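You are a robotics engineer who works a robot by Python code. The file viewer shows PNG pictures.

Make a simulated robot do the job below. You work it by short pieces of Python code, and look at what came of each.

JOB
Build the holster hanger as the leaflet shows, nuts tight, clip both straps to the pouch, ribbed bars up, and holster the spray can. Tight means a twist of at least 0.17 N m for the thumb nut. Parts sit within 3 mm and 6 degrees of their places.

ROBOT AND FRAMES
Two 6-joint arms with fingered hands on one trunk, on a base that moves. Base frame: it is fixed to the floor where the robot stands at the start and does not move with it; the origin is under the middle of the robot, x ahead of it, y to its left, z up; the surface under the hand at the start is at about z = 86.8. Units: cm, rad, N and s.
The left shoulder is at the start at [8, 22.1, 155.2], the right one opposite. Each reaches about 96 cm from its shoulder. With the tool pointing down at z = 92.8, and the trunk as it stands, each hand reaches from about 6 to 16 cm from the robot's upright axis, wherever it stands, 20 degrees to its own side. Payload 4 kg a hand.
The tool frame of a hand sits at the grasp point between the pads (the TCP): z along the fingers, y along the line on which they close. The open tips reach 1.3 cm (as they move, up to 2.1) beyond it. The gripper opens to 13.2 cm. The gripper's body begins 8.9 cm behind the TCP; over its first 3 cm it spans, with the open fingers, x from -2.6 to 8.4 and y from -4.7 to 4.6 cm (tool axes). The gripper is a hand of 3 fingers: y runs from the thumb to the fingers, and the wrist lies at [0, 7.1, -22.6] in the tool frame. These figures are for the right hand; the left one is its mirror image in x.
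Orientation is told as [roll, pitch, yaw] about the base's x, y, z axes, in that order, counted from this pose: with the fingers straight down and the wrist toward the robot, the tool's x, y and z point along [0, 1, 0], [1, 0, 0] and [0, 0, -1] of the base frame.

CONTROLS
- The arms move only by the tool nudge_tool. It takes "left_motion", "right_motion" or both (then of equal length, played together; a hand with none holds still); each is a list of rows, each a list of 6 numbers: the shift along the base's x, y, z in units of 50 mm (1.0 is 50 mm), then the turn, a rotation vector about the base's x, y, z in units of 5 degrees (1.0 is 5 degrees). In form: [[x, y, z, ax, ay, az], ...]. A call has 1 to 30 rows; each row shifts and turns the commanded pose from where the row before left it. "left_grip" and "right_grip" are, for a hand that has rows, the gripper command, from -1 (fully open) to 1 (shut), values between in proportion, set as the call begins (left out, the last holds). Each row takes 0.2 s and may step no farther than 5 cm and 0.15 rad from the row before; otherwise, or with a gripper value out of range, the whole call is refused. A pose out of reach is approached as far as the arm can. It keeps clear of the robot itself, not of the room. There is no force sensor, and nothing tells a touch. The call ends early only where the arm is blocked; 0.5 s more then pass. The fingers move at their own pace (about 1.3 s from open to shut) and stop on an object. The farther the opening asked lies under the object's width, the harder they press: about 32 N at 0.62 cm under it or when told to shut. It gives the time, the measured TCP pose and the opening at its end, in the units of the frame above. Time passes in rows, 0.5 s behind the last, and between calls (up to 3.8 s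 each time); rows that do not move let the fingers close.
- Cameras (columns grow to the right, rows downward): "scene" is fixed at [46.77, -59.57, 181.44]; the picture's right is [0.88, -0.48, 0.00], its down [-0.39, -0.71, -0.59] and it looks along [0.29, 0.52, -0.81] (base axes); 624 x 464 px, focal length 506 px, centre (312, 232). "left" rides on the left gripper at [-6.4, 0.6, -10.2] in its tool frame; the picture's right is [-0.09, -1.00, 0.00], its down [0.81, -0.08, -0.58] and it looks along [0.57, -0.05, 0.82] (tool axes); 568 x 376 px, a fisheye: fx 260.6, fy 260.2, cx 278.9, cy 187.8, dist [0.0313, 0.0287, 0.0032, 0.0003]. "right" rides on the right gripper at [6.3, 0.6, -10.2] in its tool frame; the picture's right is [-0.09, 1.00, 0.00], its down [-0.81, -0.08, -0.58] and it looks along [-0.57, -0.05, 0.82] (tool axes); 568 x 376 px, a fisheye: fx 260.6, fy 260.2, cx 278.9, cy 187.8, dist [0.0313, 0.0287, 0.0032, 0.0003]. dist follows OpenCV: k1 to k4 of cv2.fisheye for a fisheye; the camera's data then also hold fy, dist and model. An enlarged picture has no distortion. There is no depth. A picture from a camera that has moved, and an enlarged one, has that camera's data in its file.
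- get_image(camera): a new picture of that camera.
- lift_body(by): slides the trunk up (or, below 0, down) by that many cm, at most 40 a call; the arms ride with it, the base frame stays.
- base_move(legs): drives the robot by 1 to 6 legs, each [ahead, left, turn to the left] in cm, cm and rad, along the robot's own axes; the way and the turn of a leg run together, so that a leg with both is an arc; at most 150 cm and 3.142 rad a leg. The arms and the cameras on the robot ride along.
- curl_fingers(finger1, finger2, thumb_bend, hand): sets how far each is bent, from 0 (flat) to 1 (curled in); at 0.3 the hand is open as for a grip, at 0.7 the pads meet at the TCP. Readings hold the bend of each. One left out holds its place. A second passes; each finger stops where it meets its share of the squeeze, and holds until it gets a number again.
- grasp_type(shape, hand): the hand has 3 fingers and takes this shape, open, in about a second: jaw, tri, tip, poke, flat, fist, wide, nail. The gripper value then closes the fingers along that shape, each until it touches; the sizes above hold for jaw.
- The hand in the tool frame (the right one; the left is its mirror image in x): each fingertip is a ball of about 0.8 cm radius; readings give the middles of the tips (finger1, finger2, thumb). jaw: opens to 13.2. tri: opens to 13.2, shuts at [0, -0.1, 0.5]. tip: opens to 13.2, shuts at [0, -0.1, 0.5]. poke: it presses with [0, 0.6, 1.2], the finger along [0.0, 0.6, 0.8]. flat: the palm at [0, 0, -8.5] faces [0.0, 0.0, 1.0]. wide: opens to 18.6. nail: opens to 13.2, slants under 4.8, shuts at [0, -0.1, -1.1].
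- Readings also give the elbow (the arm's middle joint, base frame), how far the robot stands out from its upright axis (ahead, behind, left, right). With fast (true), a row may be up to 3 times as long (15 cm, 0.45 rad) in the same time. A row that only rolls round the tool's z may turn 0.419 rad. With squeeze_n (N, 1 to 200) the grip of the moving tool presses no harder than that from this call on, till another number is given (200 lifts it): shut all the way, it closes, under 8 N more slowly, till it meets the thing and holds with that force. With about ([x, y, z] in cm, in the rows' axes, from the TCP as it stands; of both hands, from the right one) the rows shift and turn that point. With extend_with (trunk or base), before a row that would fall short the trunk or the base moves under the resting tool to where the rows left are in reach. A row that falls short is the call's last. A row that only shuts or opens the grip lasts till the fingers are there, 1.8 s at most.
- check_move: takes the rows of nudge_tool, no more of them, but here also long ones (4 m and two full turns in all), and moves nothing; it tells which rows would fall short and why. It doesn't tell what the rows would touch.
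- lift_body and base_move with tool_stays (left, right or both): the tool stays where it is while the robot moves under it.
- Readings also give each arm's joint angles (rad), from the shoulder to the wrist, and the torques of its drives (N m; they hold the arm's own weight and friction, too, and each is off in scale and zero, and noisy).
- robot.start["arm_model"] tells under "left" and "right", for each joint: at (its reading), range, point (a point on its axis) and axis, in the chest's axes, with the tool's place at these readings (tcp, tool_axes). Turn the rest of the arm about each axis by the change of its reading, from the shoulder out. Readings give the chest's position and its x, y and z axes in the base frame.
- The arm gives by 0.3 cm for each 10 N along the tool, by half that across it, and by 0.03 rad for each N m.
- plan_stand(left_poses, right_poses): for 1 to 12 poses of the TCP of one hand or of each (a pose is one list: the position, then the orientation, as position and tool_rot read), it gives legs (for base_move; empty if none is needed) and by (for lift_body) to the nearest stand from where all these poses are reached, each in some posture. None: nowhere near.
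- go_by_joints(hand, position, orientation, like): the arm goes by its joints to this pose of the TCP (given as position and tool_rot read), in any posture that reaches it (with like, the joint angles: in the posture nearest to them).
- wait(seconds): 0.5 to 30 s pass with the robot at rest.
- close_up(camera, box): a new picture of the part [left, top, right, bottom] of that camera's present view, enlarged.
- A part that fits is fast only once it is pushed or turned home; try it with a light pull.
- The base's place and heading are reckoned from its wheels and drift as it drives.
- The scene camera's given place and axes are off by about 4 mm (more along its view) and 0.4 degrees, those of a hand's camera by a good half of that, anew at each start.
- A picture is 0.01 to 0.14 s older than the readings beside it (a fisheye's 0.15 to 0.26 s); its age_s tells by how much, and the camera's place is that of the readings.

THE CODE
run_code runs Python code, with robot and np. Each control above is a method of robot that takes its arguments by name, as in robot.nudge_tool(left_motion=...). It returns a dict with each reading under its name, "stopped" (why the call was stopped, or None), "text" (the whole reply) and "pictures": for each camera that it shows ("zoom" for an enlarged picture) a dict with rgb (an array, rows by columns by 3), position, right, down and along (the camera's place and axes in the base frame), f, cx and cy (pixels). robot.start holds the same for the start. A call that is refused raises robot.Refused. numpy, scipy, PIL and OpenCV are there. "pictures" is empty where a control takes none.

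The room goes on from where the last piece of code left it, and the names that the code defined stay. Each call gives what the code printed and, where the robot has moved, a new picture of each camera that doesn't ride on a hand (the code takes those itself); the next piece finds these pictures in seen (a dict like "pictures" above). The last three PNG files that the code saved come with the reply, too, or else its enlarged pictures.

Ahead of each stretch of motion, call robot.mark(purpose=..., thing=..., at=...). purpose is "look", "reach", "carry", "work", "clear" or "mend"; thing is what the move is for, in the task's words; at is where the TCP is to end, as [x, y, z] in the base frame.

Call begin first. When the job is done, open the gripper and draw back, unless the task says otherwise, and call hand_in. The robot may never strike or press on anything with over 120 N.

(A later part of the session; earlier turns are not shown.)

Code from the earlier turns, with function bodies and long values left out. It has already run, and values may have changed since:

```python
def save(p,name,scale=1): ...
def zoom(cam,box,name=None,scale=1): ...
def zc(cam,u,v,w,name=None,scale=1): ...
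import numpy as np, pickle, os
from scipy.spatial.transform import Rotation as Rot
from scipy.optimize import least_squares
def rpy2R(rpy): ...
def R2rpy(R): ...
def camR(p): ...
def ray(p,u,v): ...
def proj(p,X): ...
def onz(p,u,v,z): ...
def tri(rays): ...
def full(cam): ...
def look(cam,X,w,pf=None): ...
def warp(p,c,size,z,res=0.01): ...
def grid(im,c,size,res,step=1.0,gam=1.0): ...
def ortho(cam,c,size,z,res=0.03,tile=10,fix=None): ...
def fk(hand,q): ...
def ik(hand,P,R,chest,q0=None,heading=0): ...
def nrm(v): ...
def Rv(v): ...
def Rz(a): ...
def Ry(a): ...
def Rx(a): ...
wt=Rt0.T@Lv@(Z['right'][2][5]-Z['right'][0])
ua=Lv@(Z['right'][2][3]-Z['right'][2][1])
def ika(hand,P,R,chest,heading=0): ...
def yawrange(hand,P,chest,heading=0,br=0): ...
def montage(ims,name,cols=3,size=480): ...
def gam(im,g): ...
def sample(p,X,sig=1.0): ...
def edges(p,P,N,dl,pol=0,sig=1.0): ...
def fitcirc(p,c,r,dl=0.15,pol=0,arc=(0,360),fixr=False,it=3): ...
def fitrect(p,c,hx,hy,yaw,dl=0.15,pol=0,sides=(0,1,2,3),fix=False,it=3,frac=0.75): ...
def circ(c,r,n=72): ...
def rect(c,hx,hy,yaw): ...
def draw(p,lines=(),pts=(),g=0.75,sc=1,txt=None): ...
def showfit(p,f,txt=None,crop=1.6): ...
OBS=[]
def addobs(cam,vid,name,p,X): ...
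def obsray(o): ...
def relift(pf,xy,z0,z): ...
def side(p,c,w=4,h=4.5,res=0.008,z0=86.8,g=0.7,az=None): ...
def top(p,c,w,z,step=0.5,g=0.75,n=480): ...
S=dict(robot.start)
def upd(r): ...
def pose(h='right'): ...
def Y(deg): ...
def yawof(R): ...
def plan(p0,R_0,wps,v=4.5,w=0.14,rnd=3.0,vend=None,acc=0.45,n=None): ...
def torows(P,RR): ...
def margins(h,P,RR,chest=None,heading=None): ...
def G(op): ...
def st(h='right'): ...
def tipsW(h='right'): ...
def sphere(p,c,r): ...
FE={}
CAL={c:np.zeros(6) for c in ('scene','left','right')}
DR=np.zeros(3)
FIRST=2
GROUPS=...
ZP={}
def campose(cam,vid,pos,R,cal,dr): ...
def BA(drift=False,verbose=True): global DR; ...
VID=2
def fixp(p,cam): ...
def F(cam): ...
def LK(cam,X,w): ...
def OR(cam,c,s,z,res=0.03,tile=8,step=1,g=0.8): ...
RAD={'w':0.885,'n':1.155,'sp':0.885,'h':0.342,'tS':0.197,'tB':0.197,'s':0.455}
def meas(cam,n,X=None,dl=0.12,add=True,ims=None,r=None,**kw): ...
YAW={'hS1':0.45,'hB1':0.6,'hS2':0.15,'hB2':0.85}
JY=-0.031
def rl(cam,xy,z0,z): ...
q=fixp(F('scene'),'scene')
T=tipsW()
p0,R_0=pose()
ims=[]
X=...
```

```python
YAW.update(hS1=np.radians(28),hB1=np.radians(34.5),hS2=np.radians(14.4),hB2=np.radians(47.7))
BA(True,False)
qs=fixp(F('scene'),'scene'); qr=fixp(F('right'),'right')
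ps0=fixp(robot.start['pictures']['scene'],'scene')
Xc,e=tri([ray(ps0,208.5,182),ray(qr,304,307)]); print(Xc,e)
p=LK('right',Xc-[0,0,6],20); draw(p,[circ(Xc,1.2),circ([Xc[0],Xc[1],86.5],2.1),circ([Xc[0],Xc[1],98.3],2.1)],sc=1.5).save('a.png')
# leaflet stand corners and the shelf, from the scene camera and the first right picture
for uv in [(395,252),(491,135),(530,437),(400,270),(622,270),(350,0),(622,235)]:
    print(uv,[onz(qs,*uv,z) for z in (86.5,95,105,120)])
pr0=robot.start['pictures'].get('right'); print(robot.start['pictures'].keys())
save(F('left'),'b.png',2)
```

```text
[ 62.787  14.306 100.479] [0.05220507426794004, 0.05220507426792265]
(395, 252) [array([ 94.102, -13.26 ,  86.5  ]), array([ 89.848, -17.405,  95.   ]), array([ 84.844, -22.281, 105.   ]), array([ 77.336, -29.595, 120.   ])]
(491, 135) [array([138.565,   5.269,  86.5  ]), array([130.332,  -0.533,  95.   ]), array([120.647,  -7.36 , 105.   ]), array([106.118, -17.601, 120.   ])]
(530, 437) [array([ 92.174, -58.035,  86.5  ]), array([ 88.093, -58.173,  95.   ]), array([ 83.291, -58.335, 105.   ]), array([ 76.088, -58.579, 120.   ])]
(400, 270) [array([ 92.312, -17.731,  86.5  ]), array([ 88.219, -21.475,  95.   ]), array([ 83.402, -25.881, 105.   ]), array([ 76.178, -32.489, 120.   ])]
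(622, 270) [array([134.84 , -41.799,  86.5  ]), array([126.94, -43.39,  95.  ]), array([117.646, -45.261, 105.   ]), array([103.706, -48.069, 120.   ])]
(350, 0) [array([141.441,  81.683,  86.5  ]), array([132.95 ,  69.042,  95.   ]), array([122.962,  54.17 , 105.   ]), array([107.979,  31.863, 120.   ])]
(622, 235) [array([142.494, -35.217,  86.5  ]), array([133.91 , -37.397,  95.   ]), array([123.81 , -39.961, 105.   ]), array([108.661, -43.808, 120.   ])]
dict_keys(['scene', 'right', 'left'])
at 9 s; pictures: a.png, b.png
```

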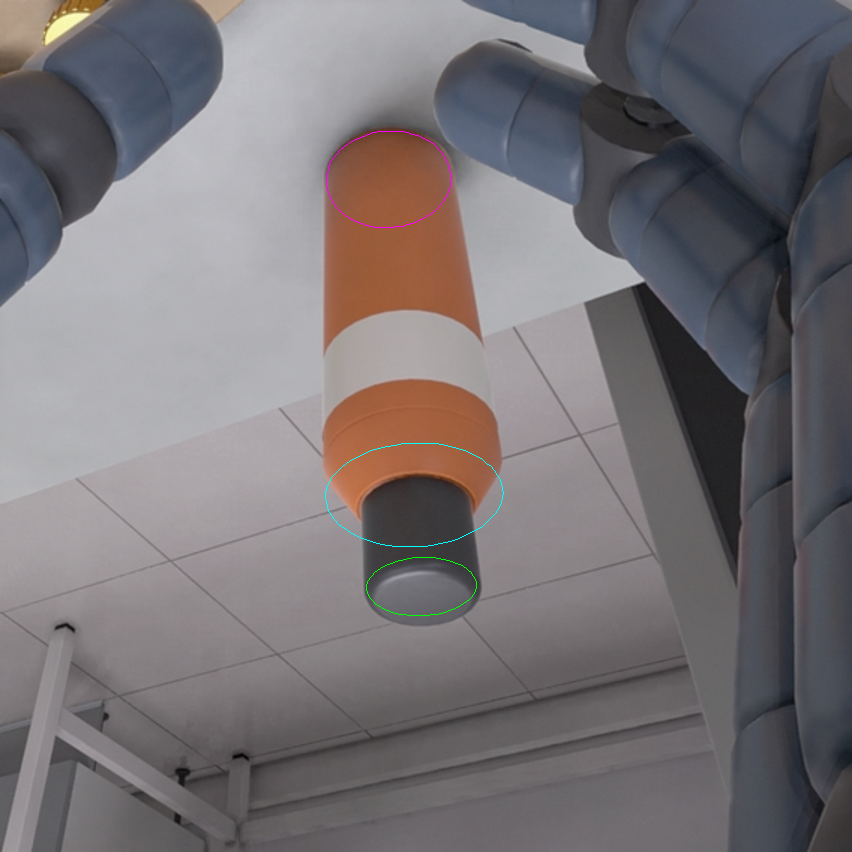

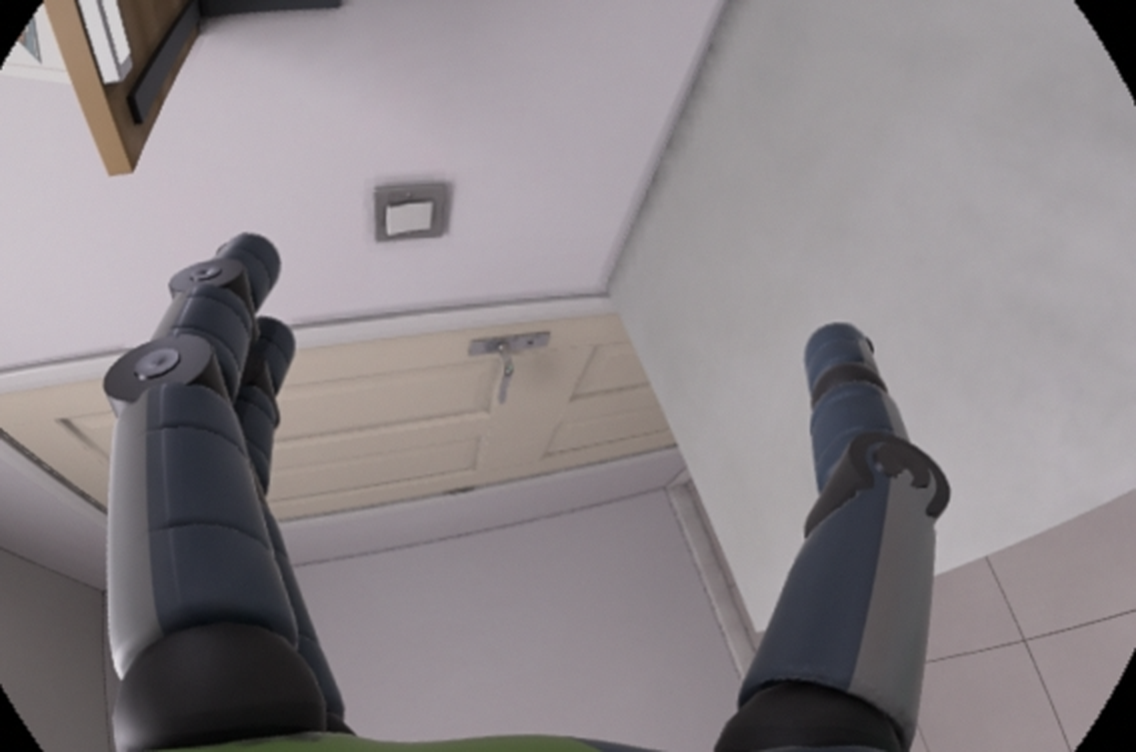

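```python
ql=fixp(F('left'),'left'); o,d=ray(ql,55,87); o2,d1=ray(qs,365,0); _,d2=ray(qs,622,225); n_=np.cross(d1,d2); print('shelf corner',o+d*((o2-o)@n_)/(d@n_))
CAN=np.array([62.8,14.3,100.7])
def armclear(P,RR,chest=None):
    chest=np.array(S['chest position'] if chest is None else chest,float); hd=S['robot x, y, heading'][2]; best=99
    for p,R in zip(P,RR.as_matrix()):
        o=ika('right',p,R,chest,hd)
        if not o: continue
        q=o[0][0]; sh=chest+Rz(hd)@np.array([7.41,-22.08,0]); el=sh+Rz(hd-q[0])@Ry(-q[1])@ua; w=p+R@wt
        pts=[(el+(w-el)*t,6.0) for t in np.linspace(0,1,12)]+[(el,8.5),(w,7.0),(p+R@[0,2,-15],6.0),(p+R@[0,0,-10],5.0),(p+R@[6.5,0.6,-10.5],2.8),(p+R@[0,0,-4],4.5),(p,3.0)]
        if CAN is None: continue
        for x,r in pts:
            dz=max(0,x[2]-CAN[2]); dr=max(0,np.hypot(*(x[:2]-CAN[:2]))-2.1); best=min(best,np.hypot(dz,dr)-r)
    return round(best,1)
def go(wps,grip=None,sq=None,hold=0,v=4.5,w=0.14,rnd=3.0,acc=0.45,n=None,h='right',dry=False,quiet=False,pre=0):
    global VID
    p0,R_0=pose(h); P,RR=plan(p0,R_0,wps,v,w,rnd,acc=acc,n=n); rows=torows(P,RR)
    mg=margins(h,P,RR); cl=armclear(P,RR) if h=='right' else 99
    rows=np.r_[np.zeros((pre,6)),rows,np.zeros((hold,6))]
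    ck=robot.check_move(**{h+'_motion':rows[:30].tolist()})['text'].split('\n')[0]
    if not quiet or 'every row' not in ck: print('rows',len(rows),'margin',mg.min(),'can',cl,ck[:300])
    if dry: return P,RR,mg
    assert 'every row' in ck and cl>0.5 and len(rows)<=30,'not safe'
    kw={h+'_motion':rows.tolist()}
    if grip is not None: kw[h+'_grip']=grip
    if sq is not None: kw['squeeze_n']=sq
    r=upd(robot.nudge_tool(**kw)); VID+=1
    p,R=pose(h)
    if not quiet: print('t=%.1f'%S['time_s'],'at',p,'err',p-P[-1],'rot err',np.degrees(Rot.from_matrix(R@RR[-1].as_matrix().T).as_rotvec()).round(2),'yaw %.1f'%yawof(R),'open',S[h+'_opening'],'chest z',S['chest position'][2])
    return r
def lift(by,**kw):
    global VID
    upd(robot.lift_body(by=by,**kw)); VID+=1; st()
def grip(g,sq=None,n=1,h='right'):
    global VID
    kw={h+'_motion':[[0]*6]*n,h+'_grip':g}
    if sq is not None: kw['squeeze_n']=sq
    upd(robot.nudge_tool(**kw)); VID+=1; st(h)
def tcpfor(X,off,R): return np.array(X,float)-R@np.array(off,float)
ZB=87.07
PIN=np.array([0.63,0.0,0.45])
R=Y(-115); Pg=tcpfor([FE['tS1'][0],FE['tS1'][1],ZB+2.35],PIN,R); print(Pg)
robot.mark(purpose='reach',thing='silver bolt',at=Pg.round(1).tolist())
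lift(-7.5)
go([(Pg+[0,0,2.3],R)],grip=G(1.5))
st(); save(F('right'),'a.png',2)
```

```text
shelf corner [ 89.782  62.691 140.827]
[73.055 12.934 89.87 ]
t=10.2 [76.28  8.74 94.08] rpy [  -0.29   -0.06 -115.22] open 2.68 tips [[1.13, 2.12, 0.5], [-1.19, 2.09, 0.52], [-0.09, -2.18, 0.39]] bend [0.62, 0.62, 0.62] chest [14.66, 11.08, 147.71]
rows 3 margin 0.62 can 3.4 every row is in reach
t=11.4 at [73.06 12.88 92.04] err [ 0.005 -0.054 -0.13 ] rot err [-0.03  0.33 -0.22] yaw -115.2 open 1.42 chest z 147.71
t=11.4 [73.06 12.88 92.04] rpy [  -0.29   -0.17 -115.22] open 1.42 tips [[1.18, 1.52, 0.52], [-1.25, 1.51, 0.5], [0.02, -1.51, 0.42]] bend [0.66, 0.66, 0.66] chest [14.66, 11.09, 147.71]
at 11 s; pictures: scene, a.png
```

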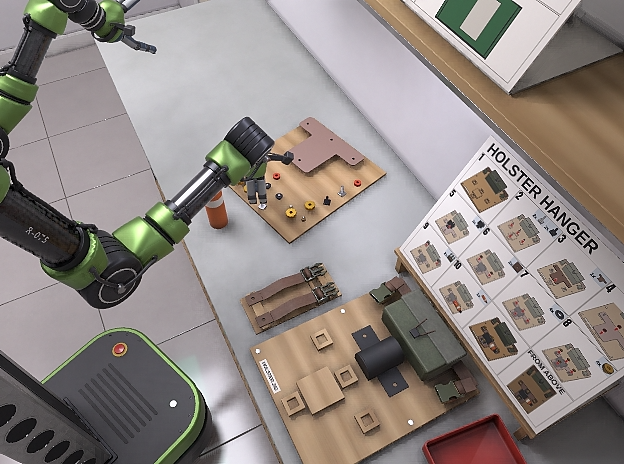

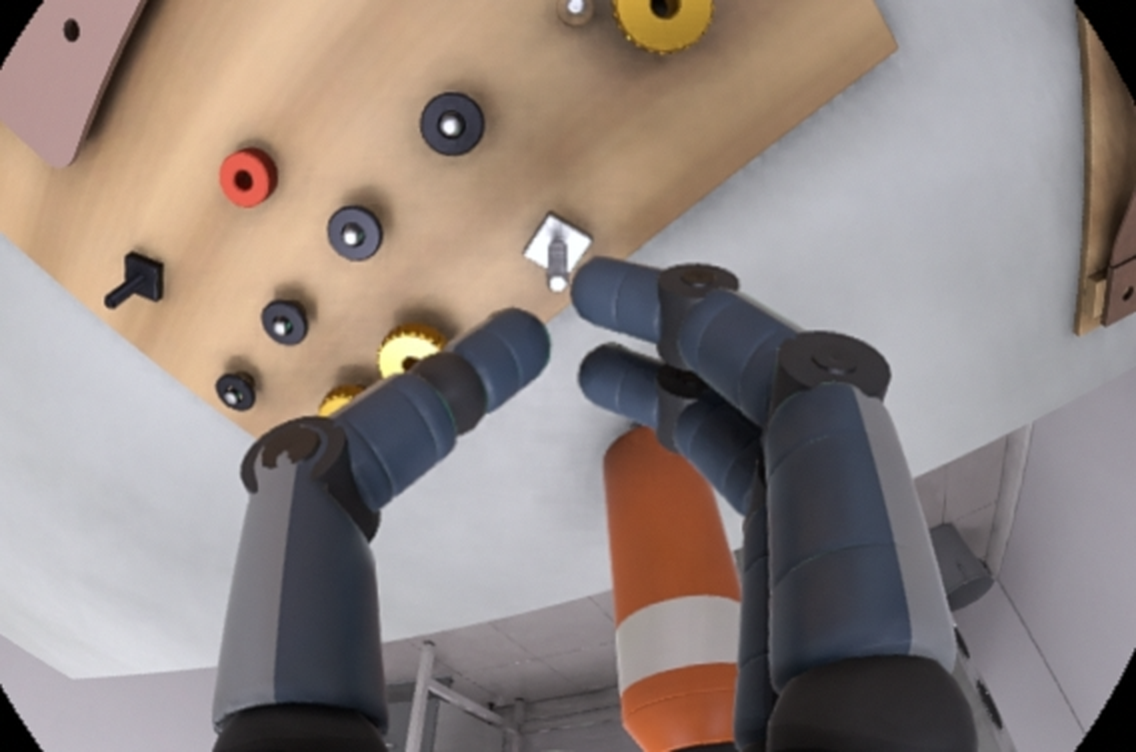

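```python
TOBS=[]  # fingertip sightings: (camera position and axes in the tool frame, direction, finger, y of the tip)
def fittips(ks=(0,1,2),ims=None,add=True):
    T=tipsW(); p0,R_0=pose(); out=[]
    for k,(r_,arc) in enumerate([(0.8,(95,260)),(0.8,(100,260)),(0.9,(-125,45))]):
        if k not in ks: continue
        p=LK('right',T[k],3.2); c=T[k].copy(); r=r_
        for it,dl in enumerate((0.2,0.1,0.06)):
            d=nrm(c-p['position']); a=nrm(p['right']-d*(d@p['right'])); b=np.cross(d,a); t=np.radians(np.linspace(*arc,50)); N=np.outer(np.cos(t),a)+np.outer(np.sin(t),b)
            E,w=edges(p,c+r*N,N,dl); e=np.c_[(E-c)@a,(E-c)@b]
            s=least_squares(lambda x:np.hypot(e[:,0]-x[0],e[:,1]-x[1])-x[2],[0,0,r],loss='cauchy',f_scale=0.02); c=c+s.x[0]*a+s.x[1]*b; r=s.x[2]
        print(' tip',k,'r',round(r,3),'tool',(c-p0)@R_0, S['right_fingertips'][k]); out.append((c-p0)@R_0)
        if add: TOBS.append((R_0.T@(p['pos0']-p0),R_0.T@p['R0'],nrm((c-p['position'])@camR(p)),k,S['right_fingertips'][k][1]))
        if ims is not None: ims.append(draw(p,[sphere(p,c,r)],[E],g=0.6))
    return out
import inspect
def BA(drift=True,verbose=True,show=None):
    global DR
    names=sorted({o[2] for o in OBS}); views=sorted({(o[0],o[1]) for o in OBS if o[0]!='scene'}); cams=list(CAL)
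    X0=[]
    for n in names:
        if n in FE: X0.append(FE[n]); continue
        rs=[(lambda pr_:(pr_[0],pr_[1]@o[5]))(campose(o[0],o[1],o[3],o[4],CAL,DR)) for o in OBS if o[2]==n]
        if len(rs)>1: X0.append(tri(rs)[0])
        else: o,d=rs[0]; X0.append(o+d*(88-o[2])/d[2])
    X0=np.array(X0); nv=len(views)
    oi=np.array([names.index(o[2]) for o in OBS]); vi=np.array([views.index((o[0],o[1])) if o[0]!='scene' else nv for o in OBS]); ci=np.array([cams.index(o[0]) for o in OBS])
    OP=np.array([o[3] for o in OBS]); OR_=np.array([o[4] for o in OBS]); OD=np.array([o[5] for o in OBS]); old=np.array([o[0]=='scene' or o[1]<FIRST for o in OBS])
    sg=np.array([0.025 if o[2][0] in 'swn' else 0.015 for o in OBS])
    def f(x):
        C=x[:18].reshape(3,6); dr=x[18:21]; V=np.r_[x[21:21+6*nv].reshape(nv,6),np.zeros((1,6))]; X=x[21+6*nv:].reshape(-1,3)
        c=C[ci]; pos=OP+np.einsum('nij,nj->ni',OR_,c[:,:3]); d=np.einsum('nij,nj->ni',OR_,Rot.from_rotvec(c[:,3:]).apply(OD))
        pos=pos+V[vi,:3]; d=Rot.from_rotvec(V[vi,3:]).apply(d)
        Q=Rz(dr[2]); pos[old]=(pos[old]-[70,-10,0])@Q.T+[70+dr[0],-10+dr[1],0]; d[old]=d[old]@Q.T
        e=np.cross(X[oi]-pos,d)/sg[:,None]
        pri=[C[0,:3]/0.4,C[0,3:]/0.006,C[1:,:3].ravel()/0.25,C[1:,3:].ravel()/0.004,dr/np.array([2,2,0.05]),V[:-1,:3].ravel()/0.03,V[:-1,3:].ravel()/0.0012,(X[:,2]-X0[:,2])/5]
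        for g in GROUPS:
            k=[names.index(n) for n in g if n in names]
            if len(k)>1: pri.append((X[k,2]-X[k,2].mean())/0.01)
        for n,(z,s_) in ZP.items():
            if n in names: pri.append([(X[names.index(n),2]-z)/s_])
        Rc=Rv(C[2,3:])
        for pos_,R_,d_,k,y in TOBS: pri.append(np.cross(np.array([[1.2,y,0.5],[-1.2,y,0.5],[0,y,0.4]][k])-pos_-R_@C[2,:3],R_@Rc@d_)/0.08)
        return np.r_[e.ravel(),np.concatenate(pri)]
    x0=np.r_[np.concatenate([CAL[c] for c in cams]),DR,np.zeros(6*nv),X0.ravel()]
    s=least_squares(f,x0,loss='soft_l1',f_scale=2,x_scale='jac')
    cov=np.sqrt(np.diag(np.linalg.inv(s.jac.T@s.jac)))
    for k,c in enumerate(cams): CAL[c]=s.x[6*k:6*k+6]
    DR=s.x[18:21]; X=s.x[21+6*nv:].reshape(-1,3); V=s.x[21:21+6*nv].reshape(nv,6)
    for n,x in zip(names,X): FE[n]=x
    e=np.linalg.norm(s.fun[:3*len(OBS)].reshape(-1,3),axis=1)*sg
    if verbose:
        k=2;c='right'; print(c,CAL[c][:3],np.degrees(CAL[c][3:]),'+-',cov[6*k:6*k+3],np.degrees(cov[6*k+3:6*k+6]))
        print('drift',DR,'rms',np.sqrt((e**2).mean()).round(3),'worst',[(OBS[i][:3],float(e[i].round(3))) for i in np.argsort(-e)[:4]])
        for v,x in list(zip(views,V))[-4:]: print(' view',v,x[:3],np.degrees(x[3:]).round(2))
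        for k,n in enumerate(names):
            if show is None or n in show: print(' ',n,X[k],cov[21+6*nv+3*k:24+6*nv+3*k])
    return dict(zip(views,V))
ims=[]
for n in ['w1','w2','w3','w4','sp1','h1','tS1','hS1','hB1']: meas('right',n,ims=ims,dl=0.1)
fittips(); montage(ims,'a.png',5,300); _=BA()
```

```text
right w1 [75.434 26.298 88.029] d [-0.078  0.005  0.   ] r 0.925 res 0.015
right w2 [76.369 22.015 88.029] d [-0.099  0.099  0.   ] r 0.885 res 0.001
right w3 [77.312 17.674 88.029] d [-0.111  0.133  0.   ] r 0.884 res 0.001
right w4 [78.257 13.331 88.029] d [-0.122  0.166  0.   ] r 0.884 res 0.001
right sp1 [80.795 19.65  87.864] d [-0.134  0.106  0.   ] r 0.886 res 0.001
right h1 [87.929 20.768 88.628] d [-0.202  0.074  0.   ] r 0.345 res 0.005
right tS1 [73.582 12.73  90.198] d [-0.043  0.062  0.   ] r 0.272 res 0.013
right hS1 [73.604 12.698 87.563] d [-0.015  0.025  0.   ] 0.731 0.720 yaw 27.7 res 0.002
right hB1 [81.142 26.318 87.563] d [-0.101  0.033  0.   ] 0.764 0.790 yaw 34.4 res 0.003
 tip 0 r 0.611 tool [1.135 1.087 0.54 ] [1.18, 1.52, 0.52]
 tip 1 r 0.76 tool [-1.227  1.378  0.529] [-1.25, 1.51, 0.5]
 tip 2 r 0.831 tool [-0.131 -1.444  0.345] [0.02, -1.51, 0.42]
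right [-0.031  0.083  0.021] [-0.1   -0.325 -0.057] +- [0.048 0.054 0.089] [0.093 0.122 0.133]
drift [-0.066 -0.561 -0.005] rms 0.016 worst [(('right', 4, 'w4'), 0.063), (('right', 4, 'w3'), 0.049), (('right', 4, 'hS1'), 0.046), (('right', 4, 'w2'), 0.035)]
 view ('right', 0) [-0.009 -0.012  0.002] [-0.01  0.03 -0.  ]
 view ('right', 1) [ 0.011  0.007 -0.005] [ 0.01 -0.02 -0.02]
 view ('right', 2) [-0.014  0.027 -0.008] [0.04 0.03 0.08]
 view ('right', 4) [ 0.014 -0.027  0.011] [-0.04 -0.01 -0.08]
  h1 [88.157 20.821 88.396] [0.062 0.065 0.123]
  h2 [99.135 23.234 88.397] [0.093 0.091 0.124]
  h3 [96.666 31.747 88.397] [0.098 0.106 0.124]
  h4 [100.415  14.48   88.397] [0.093 0.089 0.124]
  hB1 [81.221 26.411 87.372] [0.059 0.079 0.122]
  hB2 [87.803  6.241 87.371] [0.065 0.066 0.122]
  hS1 [73.549 12.676 87.371] [0.046 0.048 0.121]
  hS2 [92.372  6.758 87.371] [0.076 0.074 0.122]
  n1 [72.112 22.528 88.393] [0.057 0.07  0.122]
  n2 [72.796 18.685 88.391] [0.052 0.06  0.122]
  n3 [78.294  6.88  88.392] [0.049 0.051 0.122]
  n4 [83.316  6.769 88.393] [0.052 0.054 0.122]
  pB [ 68.786 -33.219  88.487] [0.153 0.158 0.128]
  pF [ 57.624 -32.794  88.485] [0.159 0.166 0.128]
  pL [ 68.536 -24.423  88.486] [0.129 0.133 0.128]
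  pR [ 67.832 -41.975  88.489] [0.179 0.185 0.128]
  s1 [ 56.52  -20.163  87.643] [0.129 0.135 0.133]
  s2 [ 75.656 -20.905  87.643] [0.123 0.122 0.134]
  s3 [ 74.652 -46.035  87.642] [0.193 0.197 0.134]
  s4 [ 55.521 -45.3    87.642] [0.199 0.215 0.134]
  sp1 [80.888 19.642 87.66 ] [0.05  0.06  0.127]
  sp2 [97.42   7.636 87.66 ] [0.092 0.09  0.128]
  tS1 [73.546 12.688 90.009] [0.045 0.046 0.115]
  w1 [75.436 26.431 87.825] [0.058 0.073 0.121]
  w2 [76.397 22.029 87.827] [0.051 0.061 0.121]
  w3 [77.359 17.622 87.827] [0.046 0.052 0.121]
  w4 [78.322 13.217 87.826] [0.044 0.047 0.121]
at 11 s; pictures: a.png
```

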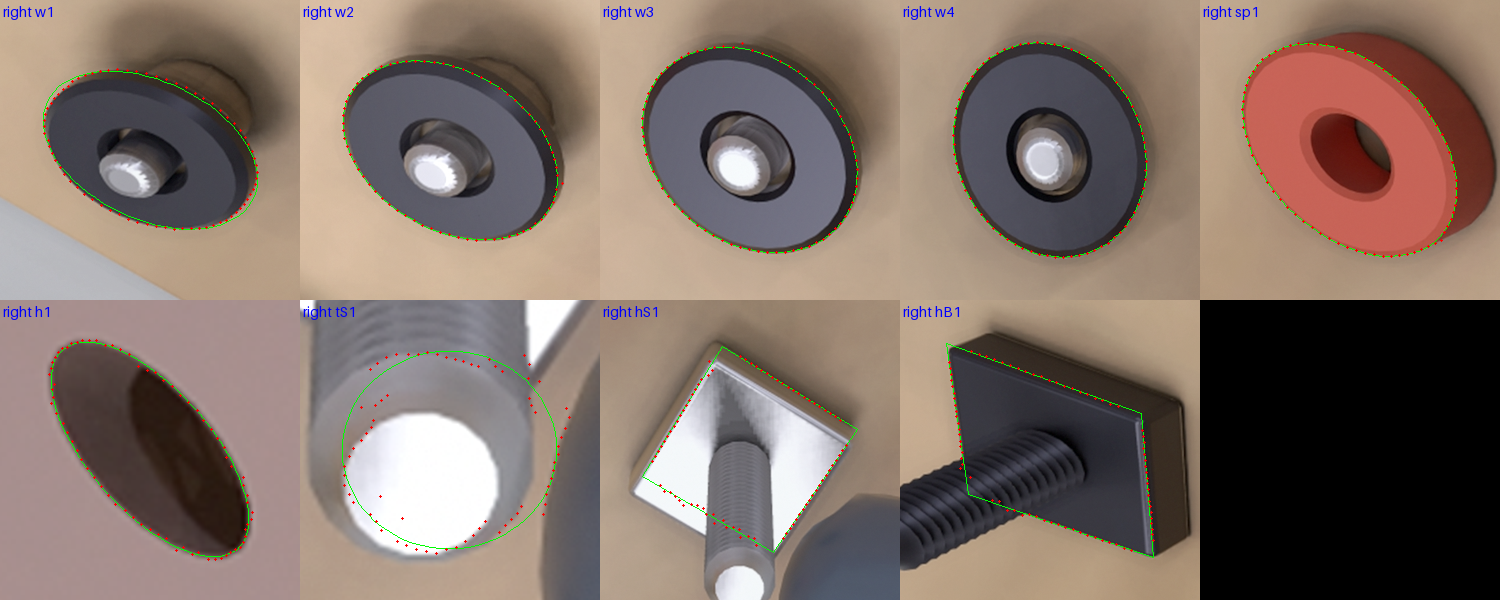

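```python
p_=robot.start['pictures']['right']; Rs=rpy2R(robot.start['right_tool_rot']); 
print(Rs.T@(p_['position']-robot.start['right_position']),(Rs.T@camR(p_)).T)
p0,R_0=pose(); a=F('right'); b=full('right'); print(a['position'],b['position'],a['age_s'],b['age_s'])
for p_ in (a,b): print(R_0.T@(p_['position']-p0),np.round(R_0.T@camR(p_),4).T.tolist())
print([ (o[1],o[3]) for o in OBS if o[0]=='right' and o[2]=='w4'])
print(np.abs(a['rgb'].astype(float)-b['rgb']).mean())
```

```text
[  6.311   0.624 -10.068] [[-0.093  0.996  0.   ]
 [-0.814 -0.075 -0.577]
 [-0.574 -0.053  0.817]]
[ 78.51   9.79 102.23] [ 78.51   9.79 102.23] 0.179 0.179
[  6.196   0.504 -10.22 ] [[-0.0922, 0.9958, -0.0004], [-0.8165, -0.0758, -0.5725], [-0.57, -0.0525, 0.82]]
[  6.196   0.504 -10.22 ] [[-0.0922, 0.9958, -0.0004], [-0.8165, -0.0758, -0.5725], [-0.57, -0.0525, 0.82]]
[(2, array([ 81.82,   5.43, 111.7 ])), (4, array([ 78.51,   9.79, 102.23]))]
10.766488113075617
at 11 s; pictures: none, as the robot has not moved
```

```python
RD={0:(robot.start['right_position'],robot.start['right_tool_rot']),1:([57.8,-22.82,101.57],[-0.006,-0.005,-2.353]),2:([76.31,8.75,101.62],[-0.005,-0.001,-2.011]),4:(S['right_position'],S['right_tool_rot'])}
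Rct=None
for v,(p_,r_) in RD.items():
    o=[o for o in OBS if o[0]=='right' and o[1]==v][0]; R_=rpy2R(r_)
    if Rct is None: Rct=R_.T@o[4]
    print(v,R_.T@(o[3]-p_),np.degrees(Rot.from_matrix(R_.T@o[4]@Rct.T).as_rotvec()), 'world',o[3]-(p_+R_@[6.35,0.6,-10.2]))
print(S['text'])
print(F('scene')['position'],F('left')['position'],S['left_position'])
r=robot.check_move(right_motion=[[0,0,0,0,0,0]]); print(r)
print(tipsW())
```

```text
0 [  6.311   0.624 -10.068] [0. 0. 0.] world [ 0.023 -0.039 -0.132]
1 [  6.223   0.728 -10.184] [-0.008  0.11  -0.066] world [-0.181 -0.002 -0.015]
2 [  6.349   0.666 -10.111] [ 0.002  0.265 -0.115] world [-0.029 -0.059 -0.089]
4 [  6.196   0.504 -10.22 ] [-0.051  0.294 -0.018] world [-0.098  0.153  0.02 ]
time_s: 11.4
left_position: [68.37, 55.63, 114.79]
left_tool_rot: [-0.008, -1.201, 0.348]
left_opening: 13.18
left_shape: jaw
left_bend: [0.3, 0.3, 0.3]
left_fingertips: [[-1.15, 7.33, 0.6], [1.19, 7.43, 0.43], [0.08, -7.51, 0.39]]
left_joint angles: [0.052, 0.168, 0.0, 2.073, 0.03, -1.737, -0.04]
left_joint torques: [-1.33, 11.84, 1.61, 6.14, 0.1, 0.72, 0.06]
left_elbow: [23.74, 38.3, 111.32]
right_position: [73.06, 12.88, 92.04]
right_tool_rot: [-0.005, -0.003, -2.011]
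right_opening: 1.42
right_shape: tri
right_bend: [0.66, 0.66, 0.66]
right_fingertips: [[1.18, 1.52, 0.52], [-1.25, 1.51, 0.5], [0.02, -1.51, 0.42]]
right_joint angles: [0.017, 0.131, 0.0, 1.66, 0.503, -1.302, 2.323]
right_joint torques: [0.27, 11.3, -0.27, 6.14, 0.34, 0.6, -0.19]
right_elbow: [37.25, -4.3, 111.05]
right joints allow a turn about the tool's z of: [0.524, -1.222]
trunk travel left (down, up): [-73.0, 11.0]
robot x, y, heading: [14.56, 11.41, 0.344]
stands out: [70.0, 29.0, 29.6, 29.4]
chest position: [14.66, 11.09, 147.71]
chest axes: [[0.9422, 0.3349, -0.0024], [-0.3349, 0.9422, 0.0], [0.0022, 0.0008, 1.0]]
[ 46.77 -59.57 181.44] [ 61.74  46.61 118.99] [68.37, 55.63, 114.79]
{'stopped': None, 'text': 'every row is in reach\nright fingertips at the last pose, as now bent (base frame): [[73.5, 11.1, 91.7], [71.4, 12.1, 91.7], [73.7, 14.3, 91.8]]', 'every row is in reach': '', 'right fingertips at the last pose, as now bent (base frame)': [[73.5, 11.1, 91.7], [71.4, 12.1, 91.7], [73.7, 14.3, 91.8]], 'pictures': {}}
[[73.477 11.002 91.519]
 [71.283 12.046 91.551]
 [73.719 14.237 91.615]]
at 11 s; pictures: scene
```

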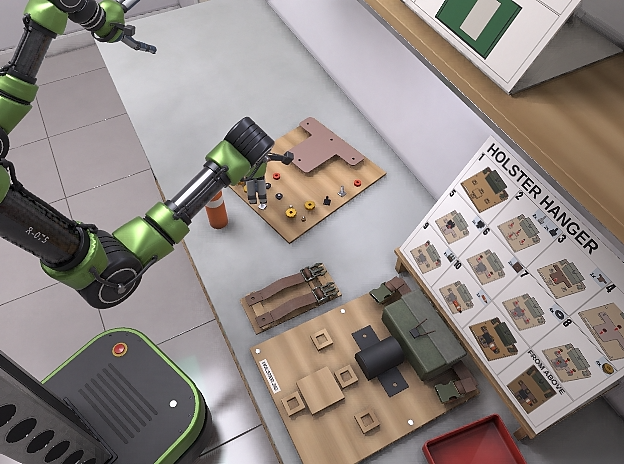

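```python
def orth(R): U,_,Vt=np.linalg.svd(R); return U@Vt
tl=[];Rl=[]
for v,(p_,r_) in RD.items():
    o=[o for o in OBS if o[0]=='right' and o[1]==v][0]; R_=rpy2R(r_); tl.append(R_.T@(o[3]-p_)); Rl.append(R_.T@o[4])
TCT=np.array([6.29,0.62,-10.17]); RCT=orth(np.mean(Rl,0)); print(np.mean(tl,0))
def blend(pr_,Rr,pc,Rc):
    Rt=orth(Rr+orth(Rc)@RCT.T); return (np.array(pr_)+np.array(pc)-orth(Rc)@RCT.T@TCT)/2,Rt
for i,o in enumerate(OBS):
    if o[0]=='right':
        p_,R_=blend(RD[o[1]][0],rpy2R(RD[o[1]][1]),o[3],o[4]); OBS[i]=(o[0],o[1],o[2],p_+R_@TCT,R_@RCT,o[5])
EST={}
def pose0():
    k=S['time_s']
    if k not in EST:
        a=F('right'); e=blend(S['right_position'],rpy2R(S['right_tool_rot']),a['position'],camR(a)); EST[k]=[e,e]
    return EST[k]
def pose(h='right'):
    if h=='right': e=pose0()[1]; return e[0].copy(),e[1].copy()
    return np.array(S[h+'_position'],float),rpy2R(S[h+'_tool_rot'])
def fixp(p,cam):
    q=dict(p)
    if cam=='right':
        (a,Ra),(b,Rb)=pose0(); q['pos0']=a+Ra@TCT; q['R0']=Ra@RCT; pos,R=campose(cam,99,b+Rb@TCT,Rb@RCT,CAL,DR)
    else:
        q['pos0']=np.array(p['position'],float); q['R0']=orth(camR(p)); pos,R=campose(cam,99,q['pos0'],q['R0'],CAL,DR)
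    q['position']=pos; q['right'],q['down'],q['along']=R.T; return q
TOBS[:]=[(TCT,RCT,t[2],t[3],t[4]) for t in TOBS[1:2]]
OBS[:]=[o for o in OBS if not(o[1]==4 and o[2] in('tS1','hS1','w1'))]
src=None
PN=(0.05,0.0015)
_BAcode=BA.__code__
BA.__code__=_BAcode.replace(co_consts=tuple({0.03:PN[0],0.0012:PN[1]}.get(c,c) if isinstance(c,float) else (c.replace(co_consts=tuple({0.03:PN[0],0.0012:PN[1]}.get(d,d) if isinstance(d,float) else d for d in c.co_consts)) if hasattr(c,'co_consts') else c) for c in _BAcode.co_consts))
def adopt(V):
    x=V.get(('right',VID))
    if x is None: return
    a,Ra=pose0()[0]; R=Rv(x[3:])@Ra; EST[S['time_s']][1]=(a+Ra@TCT+x[:3]-R@TCT,R)
adopt(BA(verbose=False))
ims=[]
meas('right','w1',ims=ims,dl=0.06); meas('right','tS1',ims=ims,dl=0.07,pol=-1); meas('right','hS1',ims=ims,dl=0.08,pol=-1)
fittips(ims=ims); montage(ims,'a.png',3,400); adopt(BA()); print(pose()[0],pose0()[0][0])
```

```text
[  6.27    0.63  -10.146]
right w1 [75.4   26.437 87.96 ] d [-0.012  0.023  0.   ] r 0.896 res 0.003
right tS1 [73.499 12.751 90.141] d [-0.002  0.007  0.   ] r 0.199 res 0.001
right hS1 [73.497 12.745 87.503] d [0.005 0.001 0.   ] 0.738 0.761 yaw 27.8 res 0.002
 tip 0 r 0.478 tool [1.142 0.895 0.548] [1.18, 1.52, 0.52]
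 tip 1 r 0.461 tool [-1.233  0.878  0.557] [-1.25, 1.51, 0.5]
 tip 2 r 0.831 tool [-0.015 -1.308  0.44 ] [0.02, -1.51, 0.42]
right [ 0.024  0.166 -0.054] [-0.075 -0.311 -0.083] +- [0.055 0.047 0.094] [0.101 0.127 0.137]
drift [-0.182 -0.47  -0.007] rms 0.007 worst [(('scene', 0, 'n2'), 0.023), (('left', 0, 'n2'), 0.021), (('scene', 0, 'w1'), 0.014), (('right', 2, 'hB1'), 0.012)]
 view ('right', 0) [-0.027 -0.025 -0.01 ] [-0.04  0.03 -0.01]
 view ('right', 1) [0.032 0.015 0.002] [ 0.02 -0.04 -0.02]
 view ('right', 2) [-0.023  0.031 -0.042] [-0.02  0.04 -0.02]
 view ('right', 4) [ 0.024 -0.031  0.046] [ 0.01 -0.05  0.02]
  h1 [88.079 20.74  88.555] [0.077 0.079 0.129]
  h2 [99.023 23.125 88.556] [0.11  0.103 0.13 ]
  h3 [96.572 31.609 88.555] [0.114 0.121 0.13 ]
  h4 [100.29   14.393  88.556] [0.109 0.099 0.13 ]
  hB1 [81.167 26.345 87.509] [0.074 0.094 0.127]
  hB2 [87.706  6.22  87.509] [0.079 0.077 0.127]
  hS1 [73.48  12.677 87.508] [0.065 0.062 0.126]
  hS2 [92.266  6.727 87.509] [0.089 0.085 0.127]
  n1 [72.075 22.482 88.542] [0.073 0.084 0.127]
  n2 [72.75  18.651 88.54 ] [0.07  0.074 0.127]
  n3 [78.215  6.866 88.541] [0.066 0.066 0.127]
  n4 [83.227  6.746 88.541] [0.068 0.068 0.127]
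  pB [ 68.652 -33.117  88.65 ] [0.165 0.179 0.135]
  pF [ 57.513 -32.671  88.649] [0.175 0.184 0.135]
  pL [ 68.419 -24.341  88.65 ] [0.141 0.151 0.136]
  pR [ 67.684 -41.85   88.651] [0.19  0.208 0.136]
  s1 [ 56.433 -20.066  87.801] [0.146 0.151 0.141]
  s2 [ 75.537 -20.843  87.8  ] [0.134 0.141 0.142]
  s3 [ 74.485 -45.915  87.799] [0.203 0.222 0.142]
  s4 [ 55.394 -45.141  87.8  ] [0.215 0.236 0.142]
  sp1 [80.832 19.584 87.799] [0.066 0.074 0.133]
  sp2 [97.303  7.591 87.799] [0.106 0.1   0.133]
  tS1 [73.486 12.676 90.153] [0.064 0.062 0.12 ]
  w1 [75.392 26.37  87.976] [0.074 0.089 0.127]
  w2 [76.349 21.968 87.975] [0.068 0.077 0.127]
  w3 [77.305 17.57  87.975] [0.064 0.067 0.127]
  w4 [78.263 13.172 87.974] [0.062 0.062 0.127]
[73.083 12.917 92.1  ] [73.052 12.946 92.058]
at 11 s; pictures: a.png
```

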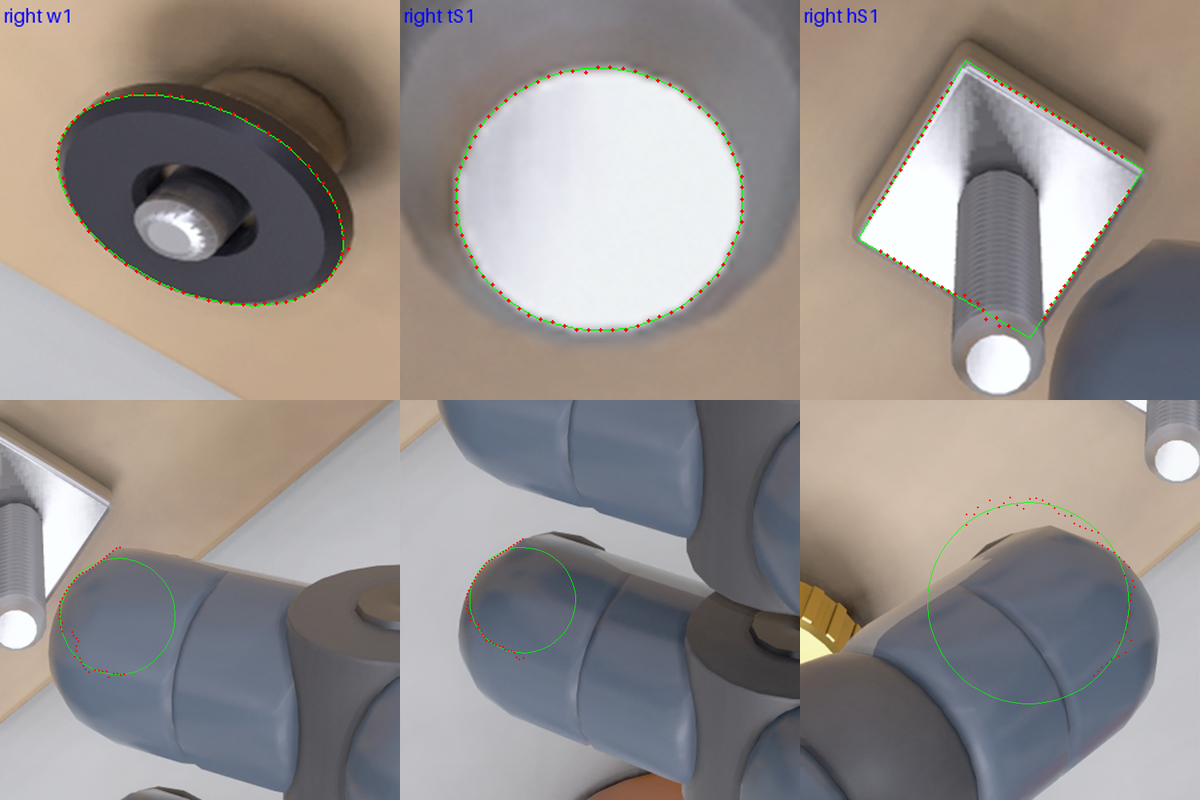

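```python
TOBS[:]=TOBS[:1]
upd(robot.wait(seconds=0.5)); VID+=1; st(); print(F('right')['position'])
ims=[]; T=tipsW(); p=LK('right',T.mean(0),7); ims.append(draw(p,[sphere(p,t,r_) for t,r_ in zip(T,(0.8,0.8,0.9))],g=0.6))
p=LK('scene',T.mean(0),7); ims.append(draw(p,[sphere(p,t,r_) for t,r_ in zip(T,(0.8,0.8,0.9))],g=0.6)); montage(ims,'a.png',2,640)
```

```text
t=11.9 [73.026 12.955 92.05 ] rpy [  -0.29   -0.06 -115.22] open 1.5 tips [[1.18, 1.52, 0.52], [-1.25, 1.51, 0.5], [0.04, -1.7, 0.39]] bend [0.66, 0.66, 0.65] chest [14.65, 11.1, 147.71]
[ 78.49   9.79 102.22]
at 12 s; pictures: scene, a.png
```

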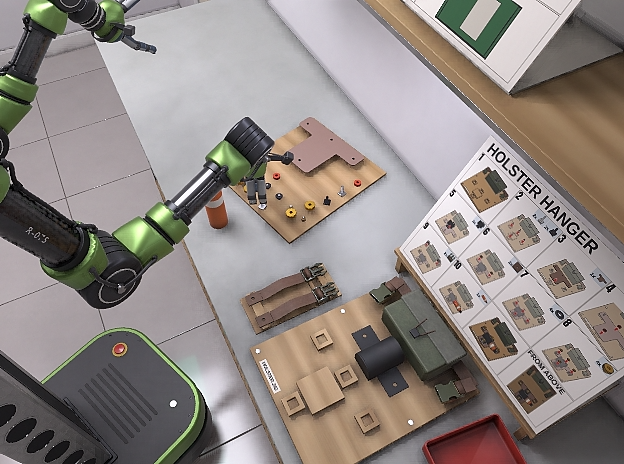

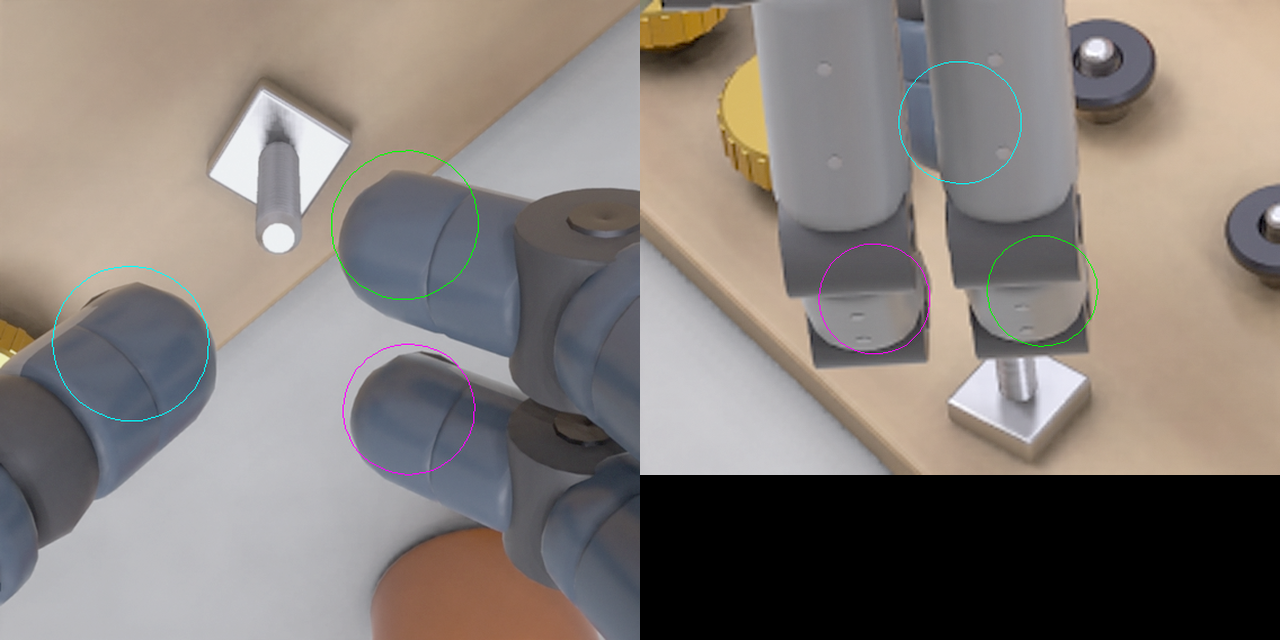

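```python
OBS[:]=[o for o in OBS if o[1]!=4]; TOBS[:]=[]
ims=[]
for n in ['w2','w3','w4','sp1','h1']: meas('right',n,ims=ims,dl=0.12)
adopt(BA(verbose=False))
meas('right','tS1',ims=ims,dl=0.08,pol=-1); meas('right','hS1',ims=ims,dl=0.08,pol=-1); meas('right','hB1',ims=ims,dl=0.08)
fittips(ims=ims); montage(ims,'a.png',4,360); adopt(BA()); print(pose()[0],pose0()[0][0]); _=fittips(add=False)
```

```text
right w2 [76.343 21.973 87.975] d [-0.005  0.004  0.   ] r 0.897 res 0.001
right w3 [77.301 17.572 87.975] d [-0.004  0.002  0.   ] r 0.896 res 0.001
right w4 [78.262 13.171 87.974] d [-0.001 -0.002  0.   ] r 0.896 res 0.001
right sp1 [80.83  19.584 87.799] d [-0.002 -0.001  0.   ] r 0.899 res 0.002
right h1 [88.086 20.741 88.555] d [0.007 0.001 0.   ] r 0.352 res 0.004
right tS1 [73.533 12.719 90.129] d [0.003 0.011 0.   ] r 0.199 res 0.001
right hS1 [73.531 12.711 87.492] d [ 0.009 -0.     0.   ] 0.736 0.758 yaw 27.7 res 0.002
right hB1 [81.172 26.355 87.492] d [-0.001  0.008  0.   ] 0.770 0.747 yaw 34.5 res 0.003
 tip 0 r 0.818 tool [1.011 1.525 0.441] [1.18, 1.52, 0.52]
 tip 1 r 0.821 tool [-1.327  1.534  0.444] [-1.25, 1.51, 0.5]
 tip 2 r 0.922 tool [-0.129 -1.709  0.29 ] [0.04, -1.7, 0.39]
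right [-0.054 -0.032  0.197] [-0.094 -0.27  -0.068] +- [0.046 0.053 0.096] [0.102 0.125 0.136]
drift [-0.07  -0.412 -0.007] rms 0.006 worst [(('scene', 0, 'n2'), 0.024), (('left', 0, 'n2'), 0.022), (('scene', 0, 'w1'), 0.011), (('right', 0, 's1'), 0.01)]
 view ('right', 0) [ 0.01  -0.024 -0.011] [-0.02  0.01  0.01]
 view ('right', 1) [-0.004  0.013  0.005] [ 0.02 -0.   -0.02]
 view ('right', 2) [-0.011  0.013 -0.013] [0.01 0.02 0.  ]
 view ('right', 5) [ 0.011 -0.013  0.028] [ 0.   -0.02 -0.  ]
  h1 [88.121 20.757 88.297] [0.074 0.075 0.134]
  h2 [99.044 23.143 88.297] [0.105 0.099 0.134]
  h3 [96.591 31.613 88.297] [0.11  0.116 0.134]
  h4 [100.319  14.423  88.297] [0.102 0.096 0.134]
  hB1 [81.202 26.369 87.251] [0.072 0.089 0.131]
  hB2 [87.758  6.259 87.251] [0.076 0.073 0.131]
  hS1 [73.544 12.702 87.251] [0.062 0.057 0.131]
  hS2 [92.312  6.766 87.251] [0.085 0.081 0.131]
  n1 [72.136 22.498 88.281] [0.071 0.08  0.132]
  n2 [72.812 18.67  88.28 ] [0.067 0.07  0.132]
  n3 [78.277  6.903 88.281] [0.064 0.06  0.132]
  n4 [83.283  6.785 88.281] [0.066 0.063 0.132]
  pB [ 68.765 -33.029  88.345] [0.164 0.161 0.139]
  pF [ 57.632 -32.586  88.343] [0.172 0.166 0.139]
  pL [ 68.526 -24.256  88.344] [0.14  0.137 0.139]
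  pR [ 67.805 -41.758  88.345] [0.19  0.187 0.139]
  s1 [ 56.545 -19.989  87.498] [0.142 0.138 0.144]
  s2 [ 75.636 -20.756  87.497] [0.133 0.129 0.144]
  s3 [ 74.608 -45.82   87.496] [0.203 0.2   0.144]
  s4 [ 55.53  -45.04   87.497] [0.212 0.213 0.145]
  sp1 [80.885 19.603 87.539] [0.064 0.07  0.137]
  sp2 [97.343  7.631 87.539] [0.1   0.097 0.138]
  tS1 [73.551 12.702 89.894] [0.062 0.056 0.125]
  w1 [75.449 26.381 87.712] [0.073 0.085 0.131]
  w2 [76.406 21.986 87.712] [0.066 0.072 0.131]
  w3 [77.364 17.593 87.712] [0.062 0.063 0.131]
  w4 [78.322 13.199 87.711] [0.06  0.057 0.131]
[73.041 12.943 92.076] [73.026 12.955 92.05 ]
 tip 0 r 0.807 tool [1.126 1.514 0.495] [1.18, 1.52, 0.52]
 tip 1 r 0.811 tool [-1.202  1.526  0.533] [-1.25, 1.51, 0.5]
 tip 2 r 0.911 tool [-0.01  -1.675  0.366] [0.04, -1.7, 0.39]
at 12 s; pictures: a.png
```

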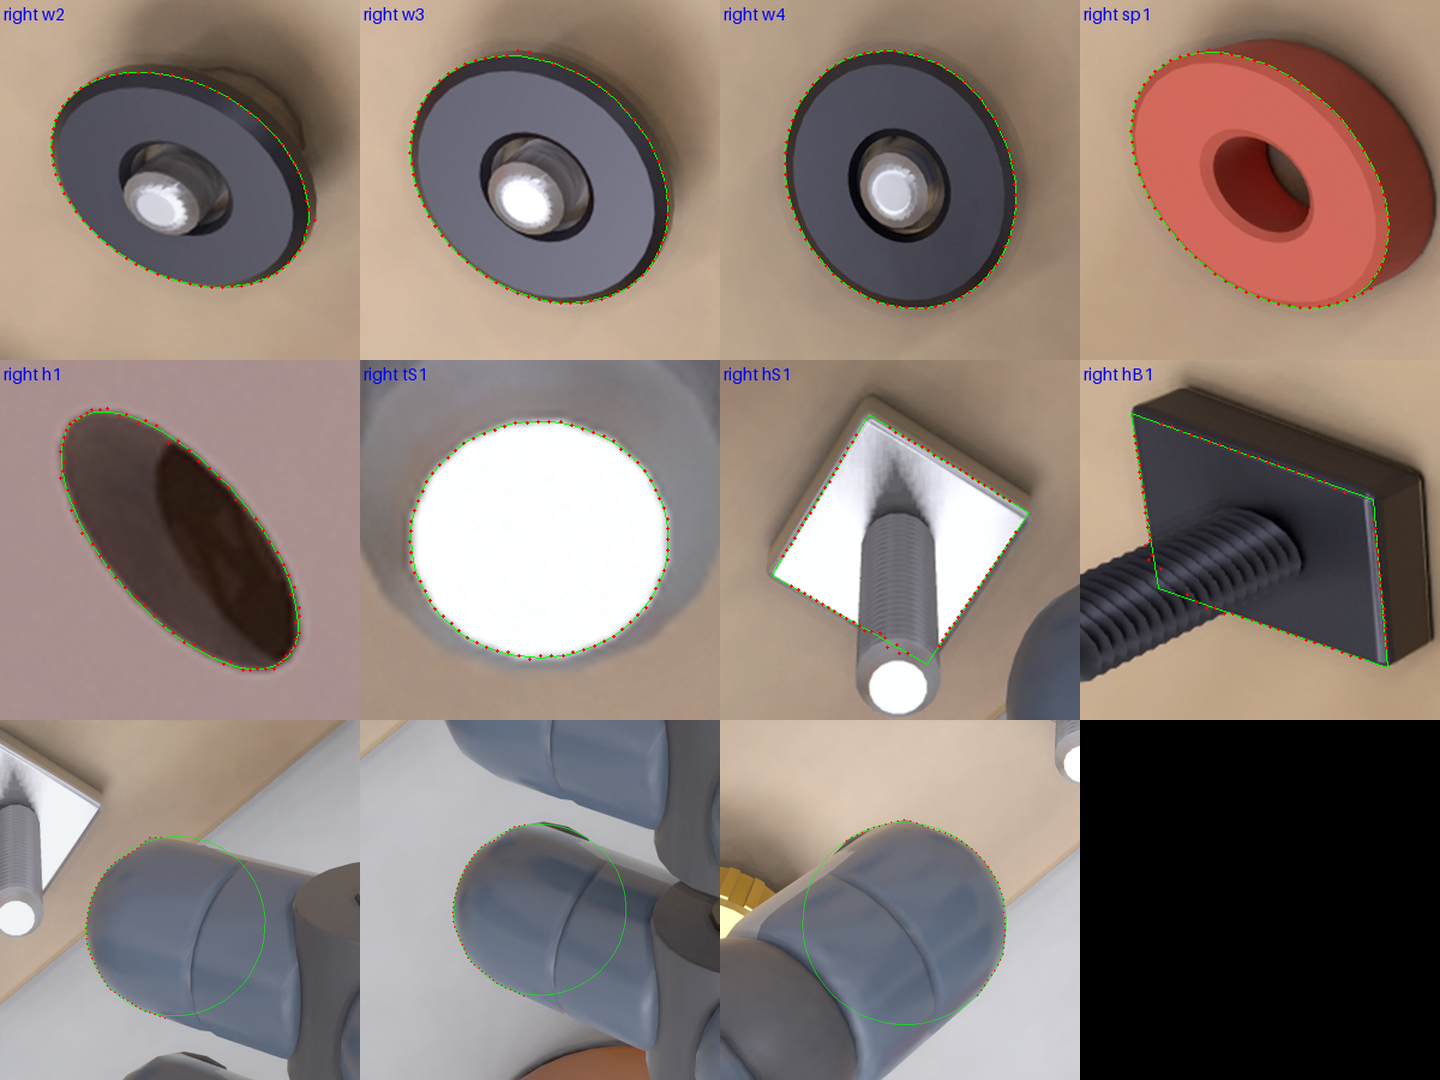

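```python
ZP['sp1']=(87.57,0.05); adopt(BA(verbose=False)); ZB=86.78
def toolc(X): p0,R_0=pose(); return (np.array(X)-p0)@R_0
def tipview(w=6,X=None,lines=(),g=0.65):
    T=tipsW(); p=LK('right',T.mean(0) if X is None else X,w); return draw(p,list(lines),g=g)
R=Y(-115); Pg=tcpfor([FE['tS1'][0],FE['tS1'][1],ZB+2.35],PIN,R)
robot.mark(purpose='reach',thing='silver bolt',at=Pg.round(1).tolist())
go([(Pg,R)],v=1.2,hold=1)
f=meas('right','tS1',dl=0.1,pol=-1,add=False); print(toolc(f['c']))
a=tipview()
e=toolc(f['c'])[:2]-PIN[:2]
if np.abs(e).max()<0.13:
    grip(1,sq=6); upd(robot.wait(seconds=0.5)); st()
b=tipview(); montage([a,b],'a.png',2,640)
```

```text
rows 5 margin 0.68 can 2.7 every row is in reach
t=13.5 at [73.048 12.933 89.691] err [ 0.063 -0.033  0.111] rot err [-0.29 -0.13  0.24] yaw -114.8 open 1.5 chest z 147.71
right tS1 [73.642 12.705 89.916] d [0.086 0.005 0.   ] r 0.199 res 0.001
[ 0.636 -0.041 -0.223]
t=14.8 [73.064 12.933 89.681] rpy [   0.23   -0.23 -114.71] open 0.03 tips [[1.2, 0.84, 0.44], [-1.17, 0.53, 0.4], [-0.02, -0.82, 0.31]] bend [0.7, 0.72, 0.72] chest [14.66, 11.09, 147.71]
t=15.3 [73.058 12.933 89.681] rpy [   0.23   -0.23 -114.71] open 0.03 tips [[1.2, 0.84, 0.44], [-1.25, 0.38, 0.45], [-0.02, -0.82, 0.31]] bend [0.7, 0.72, 0.72] chest [14.65, 11.1, 147.71]
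at 15 s; pictures: scene, a.png
```

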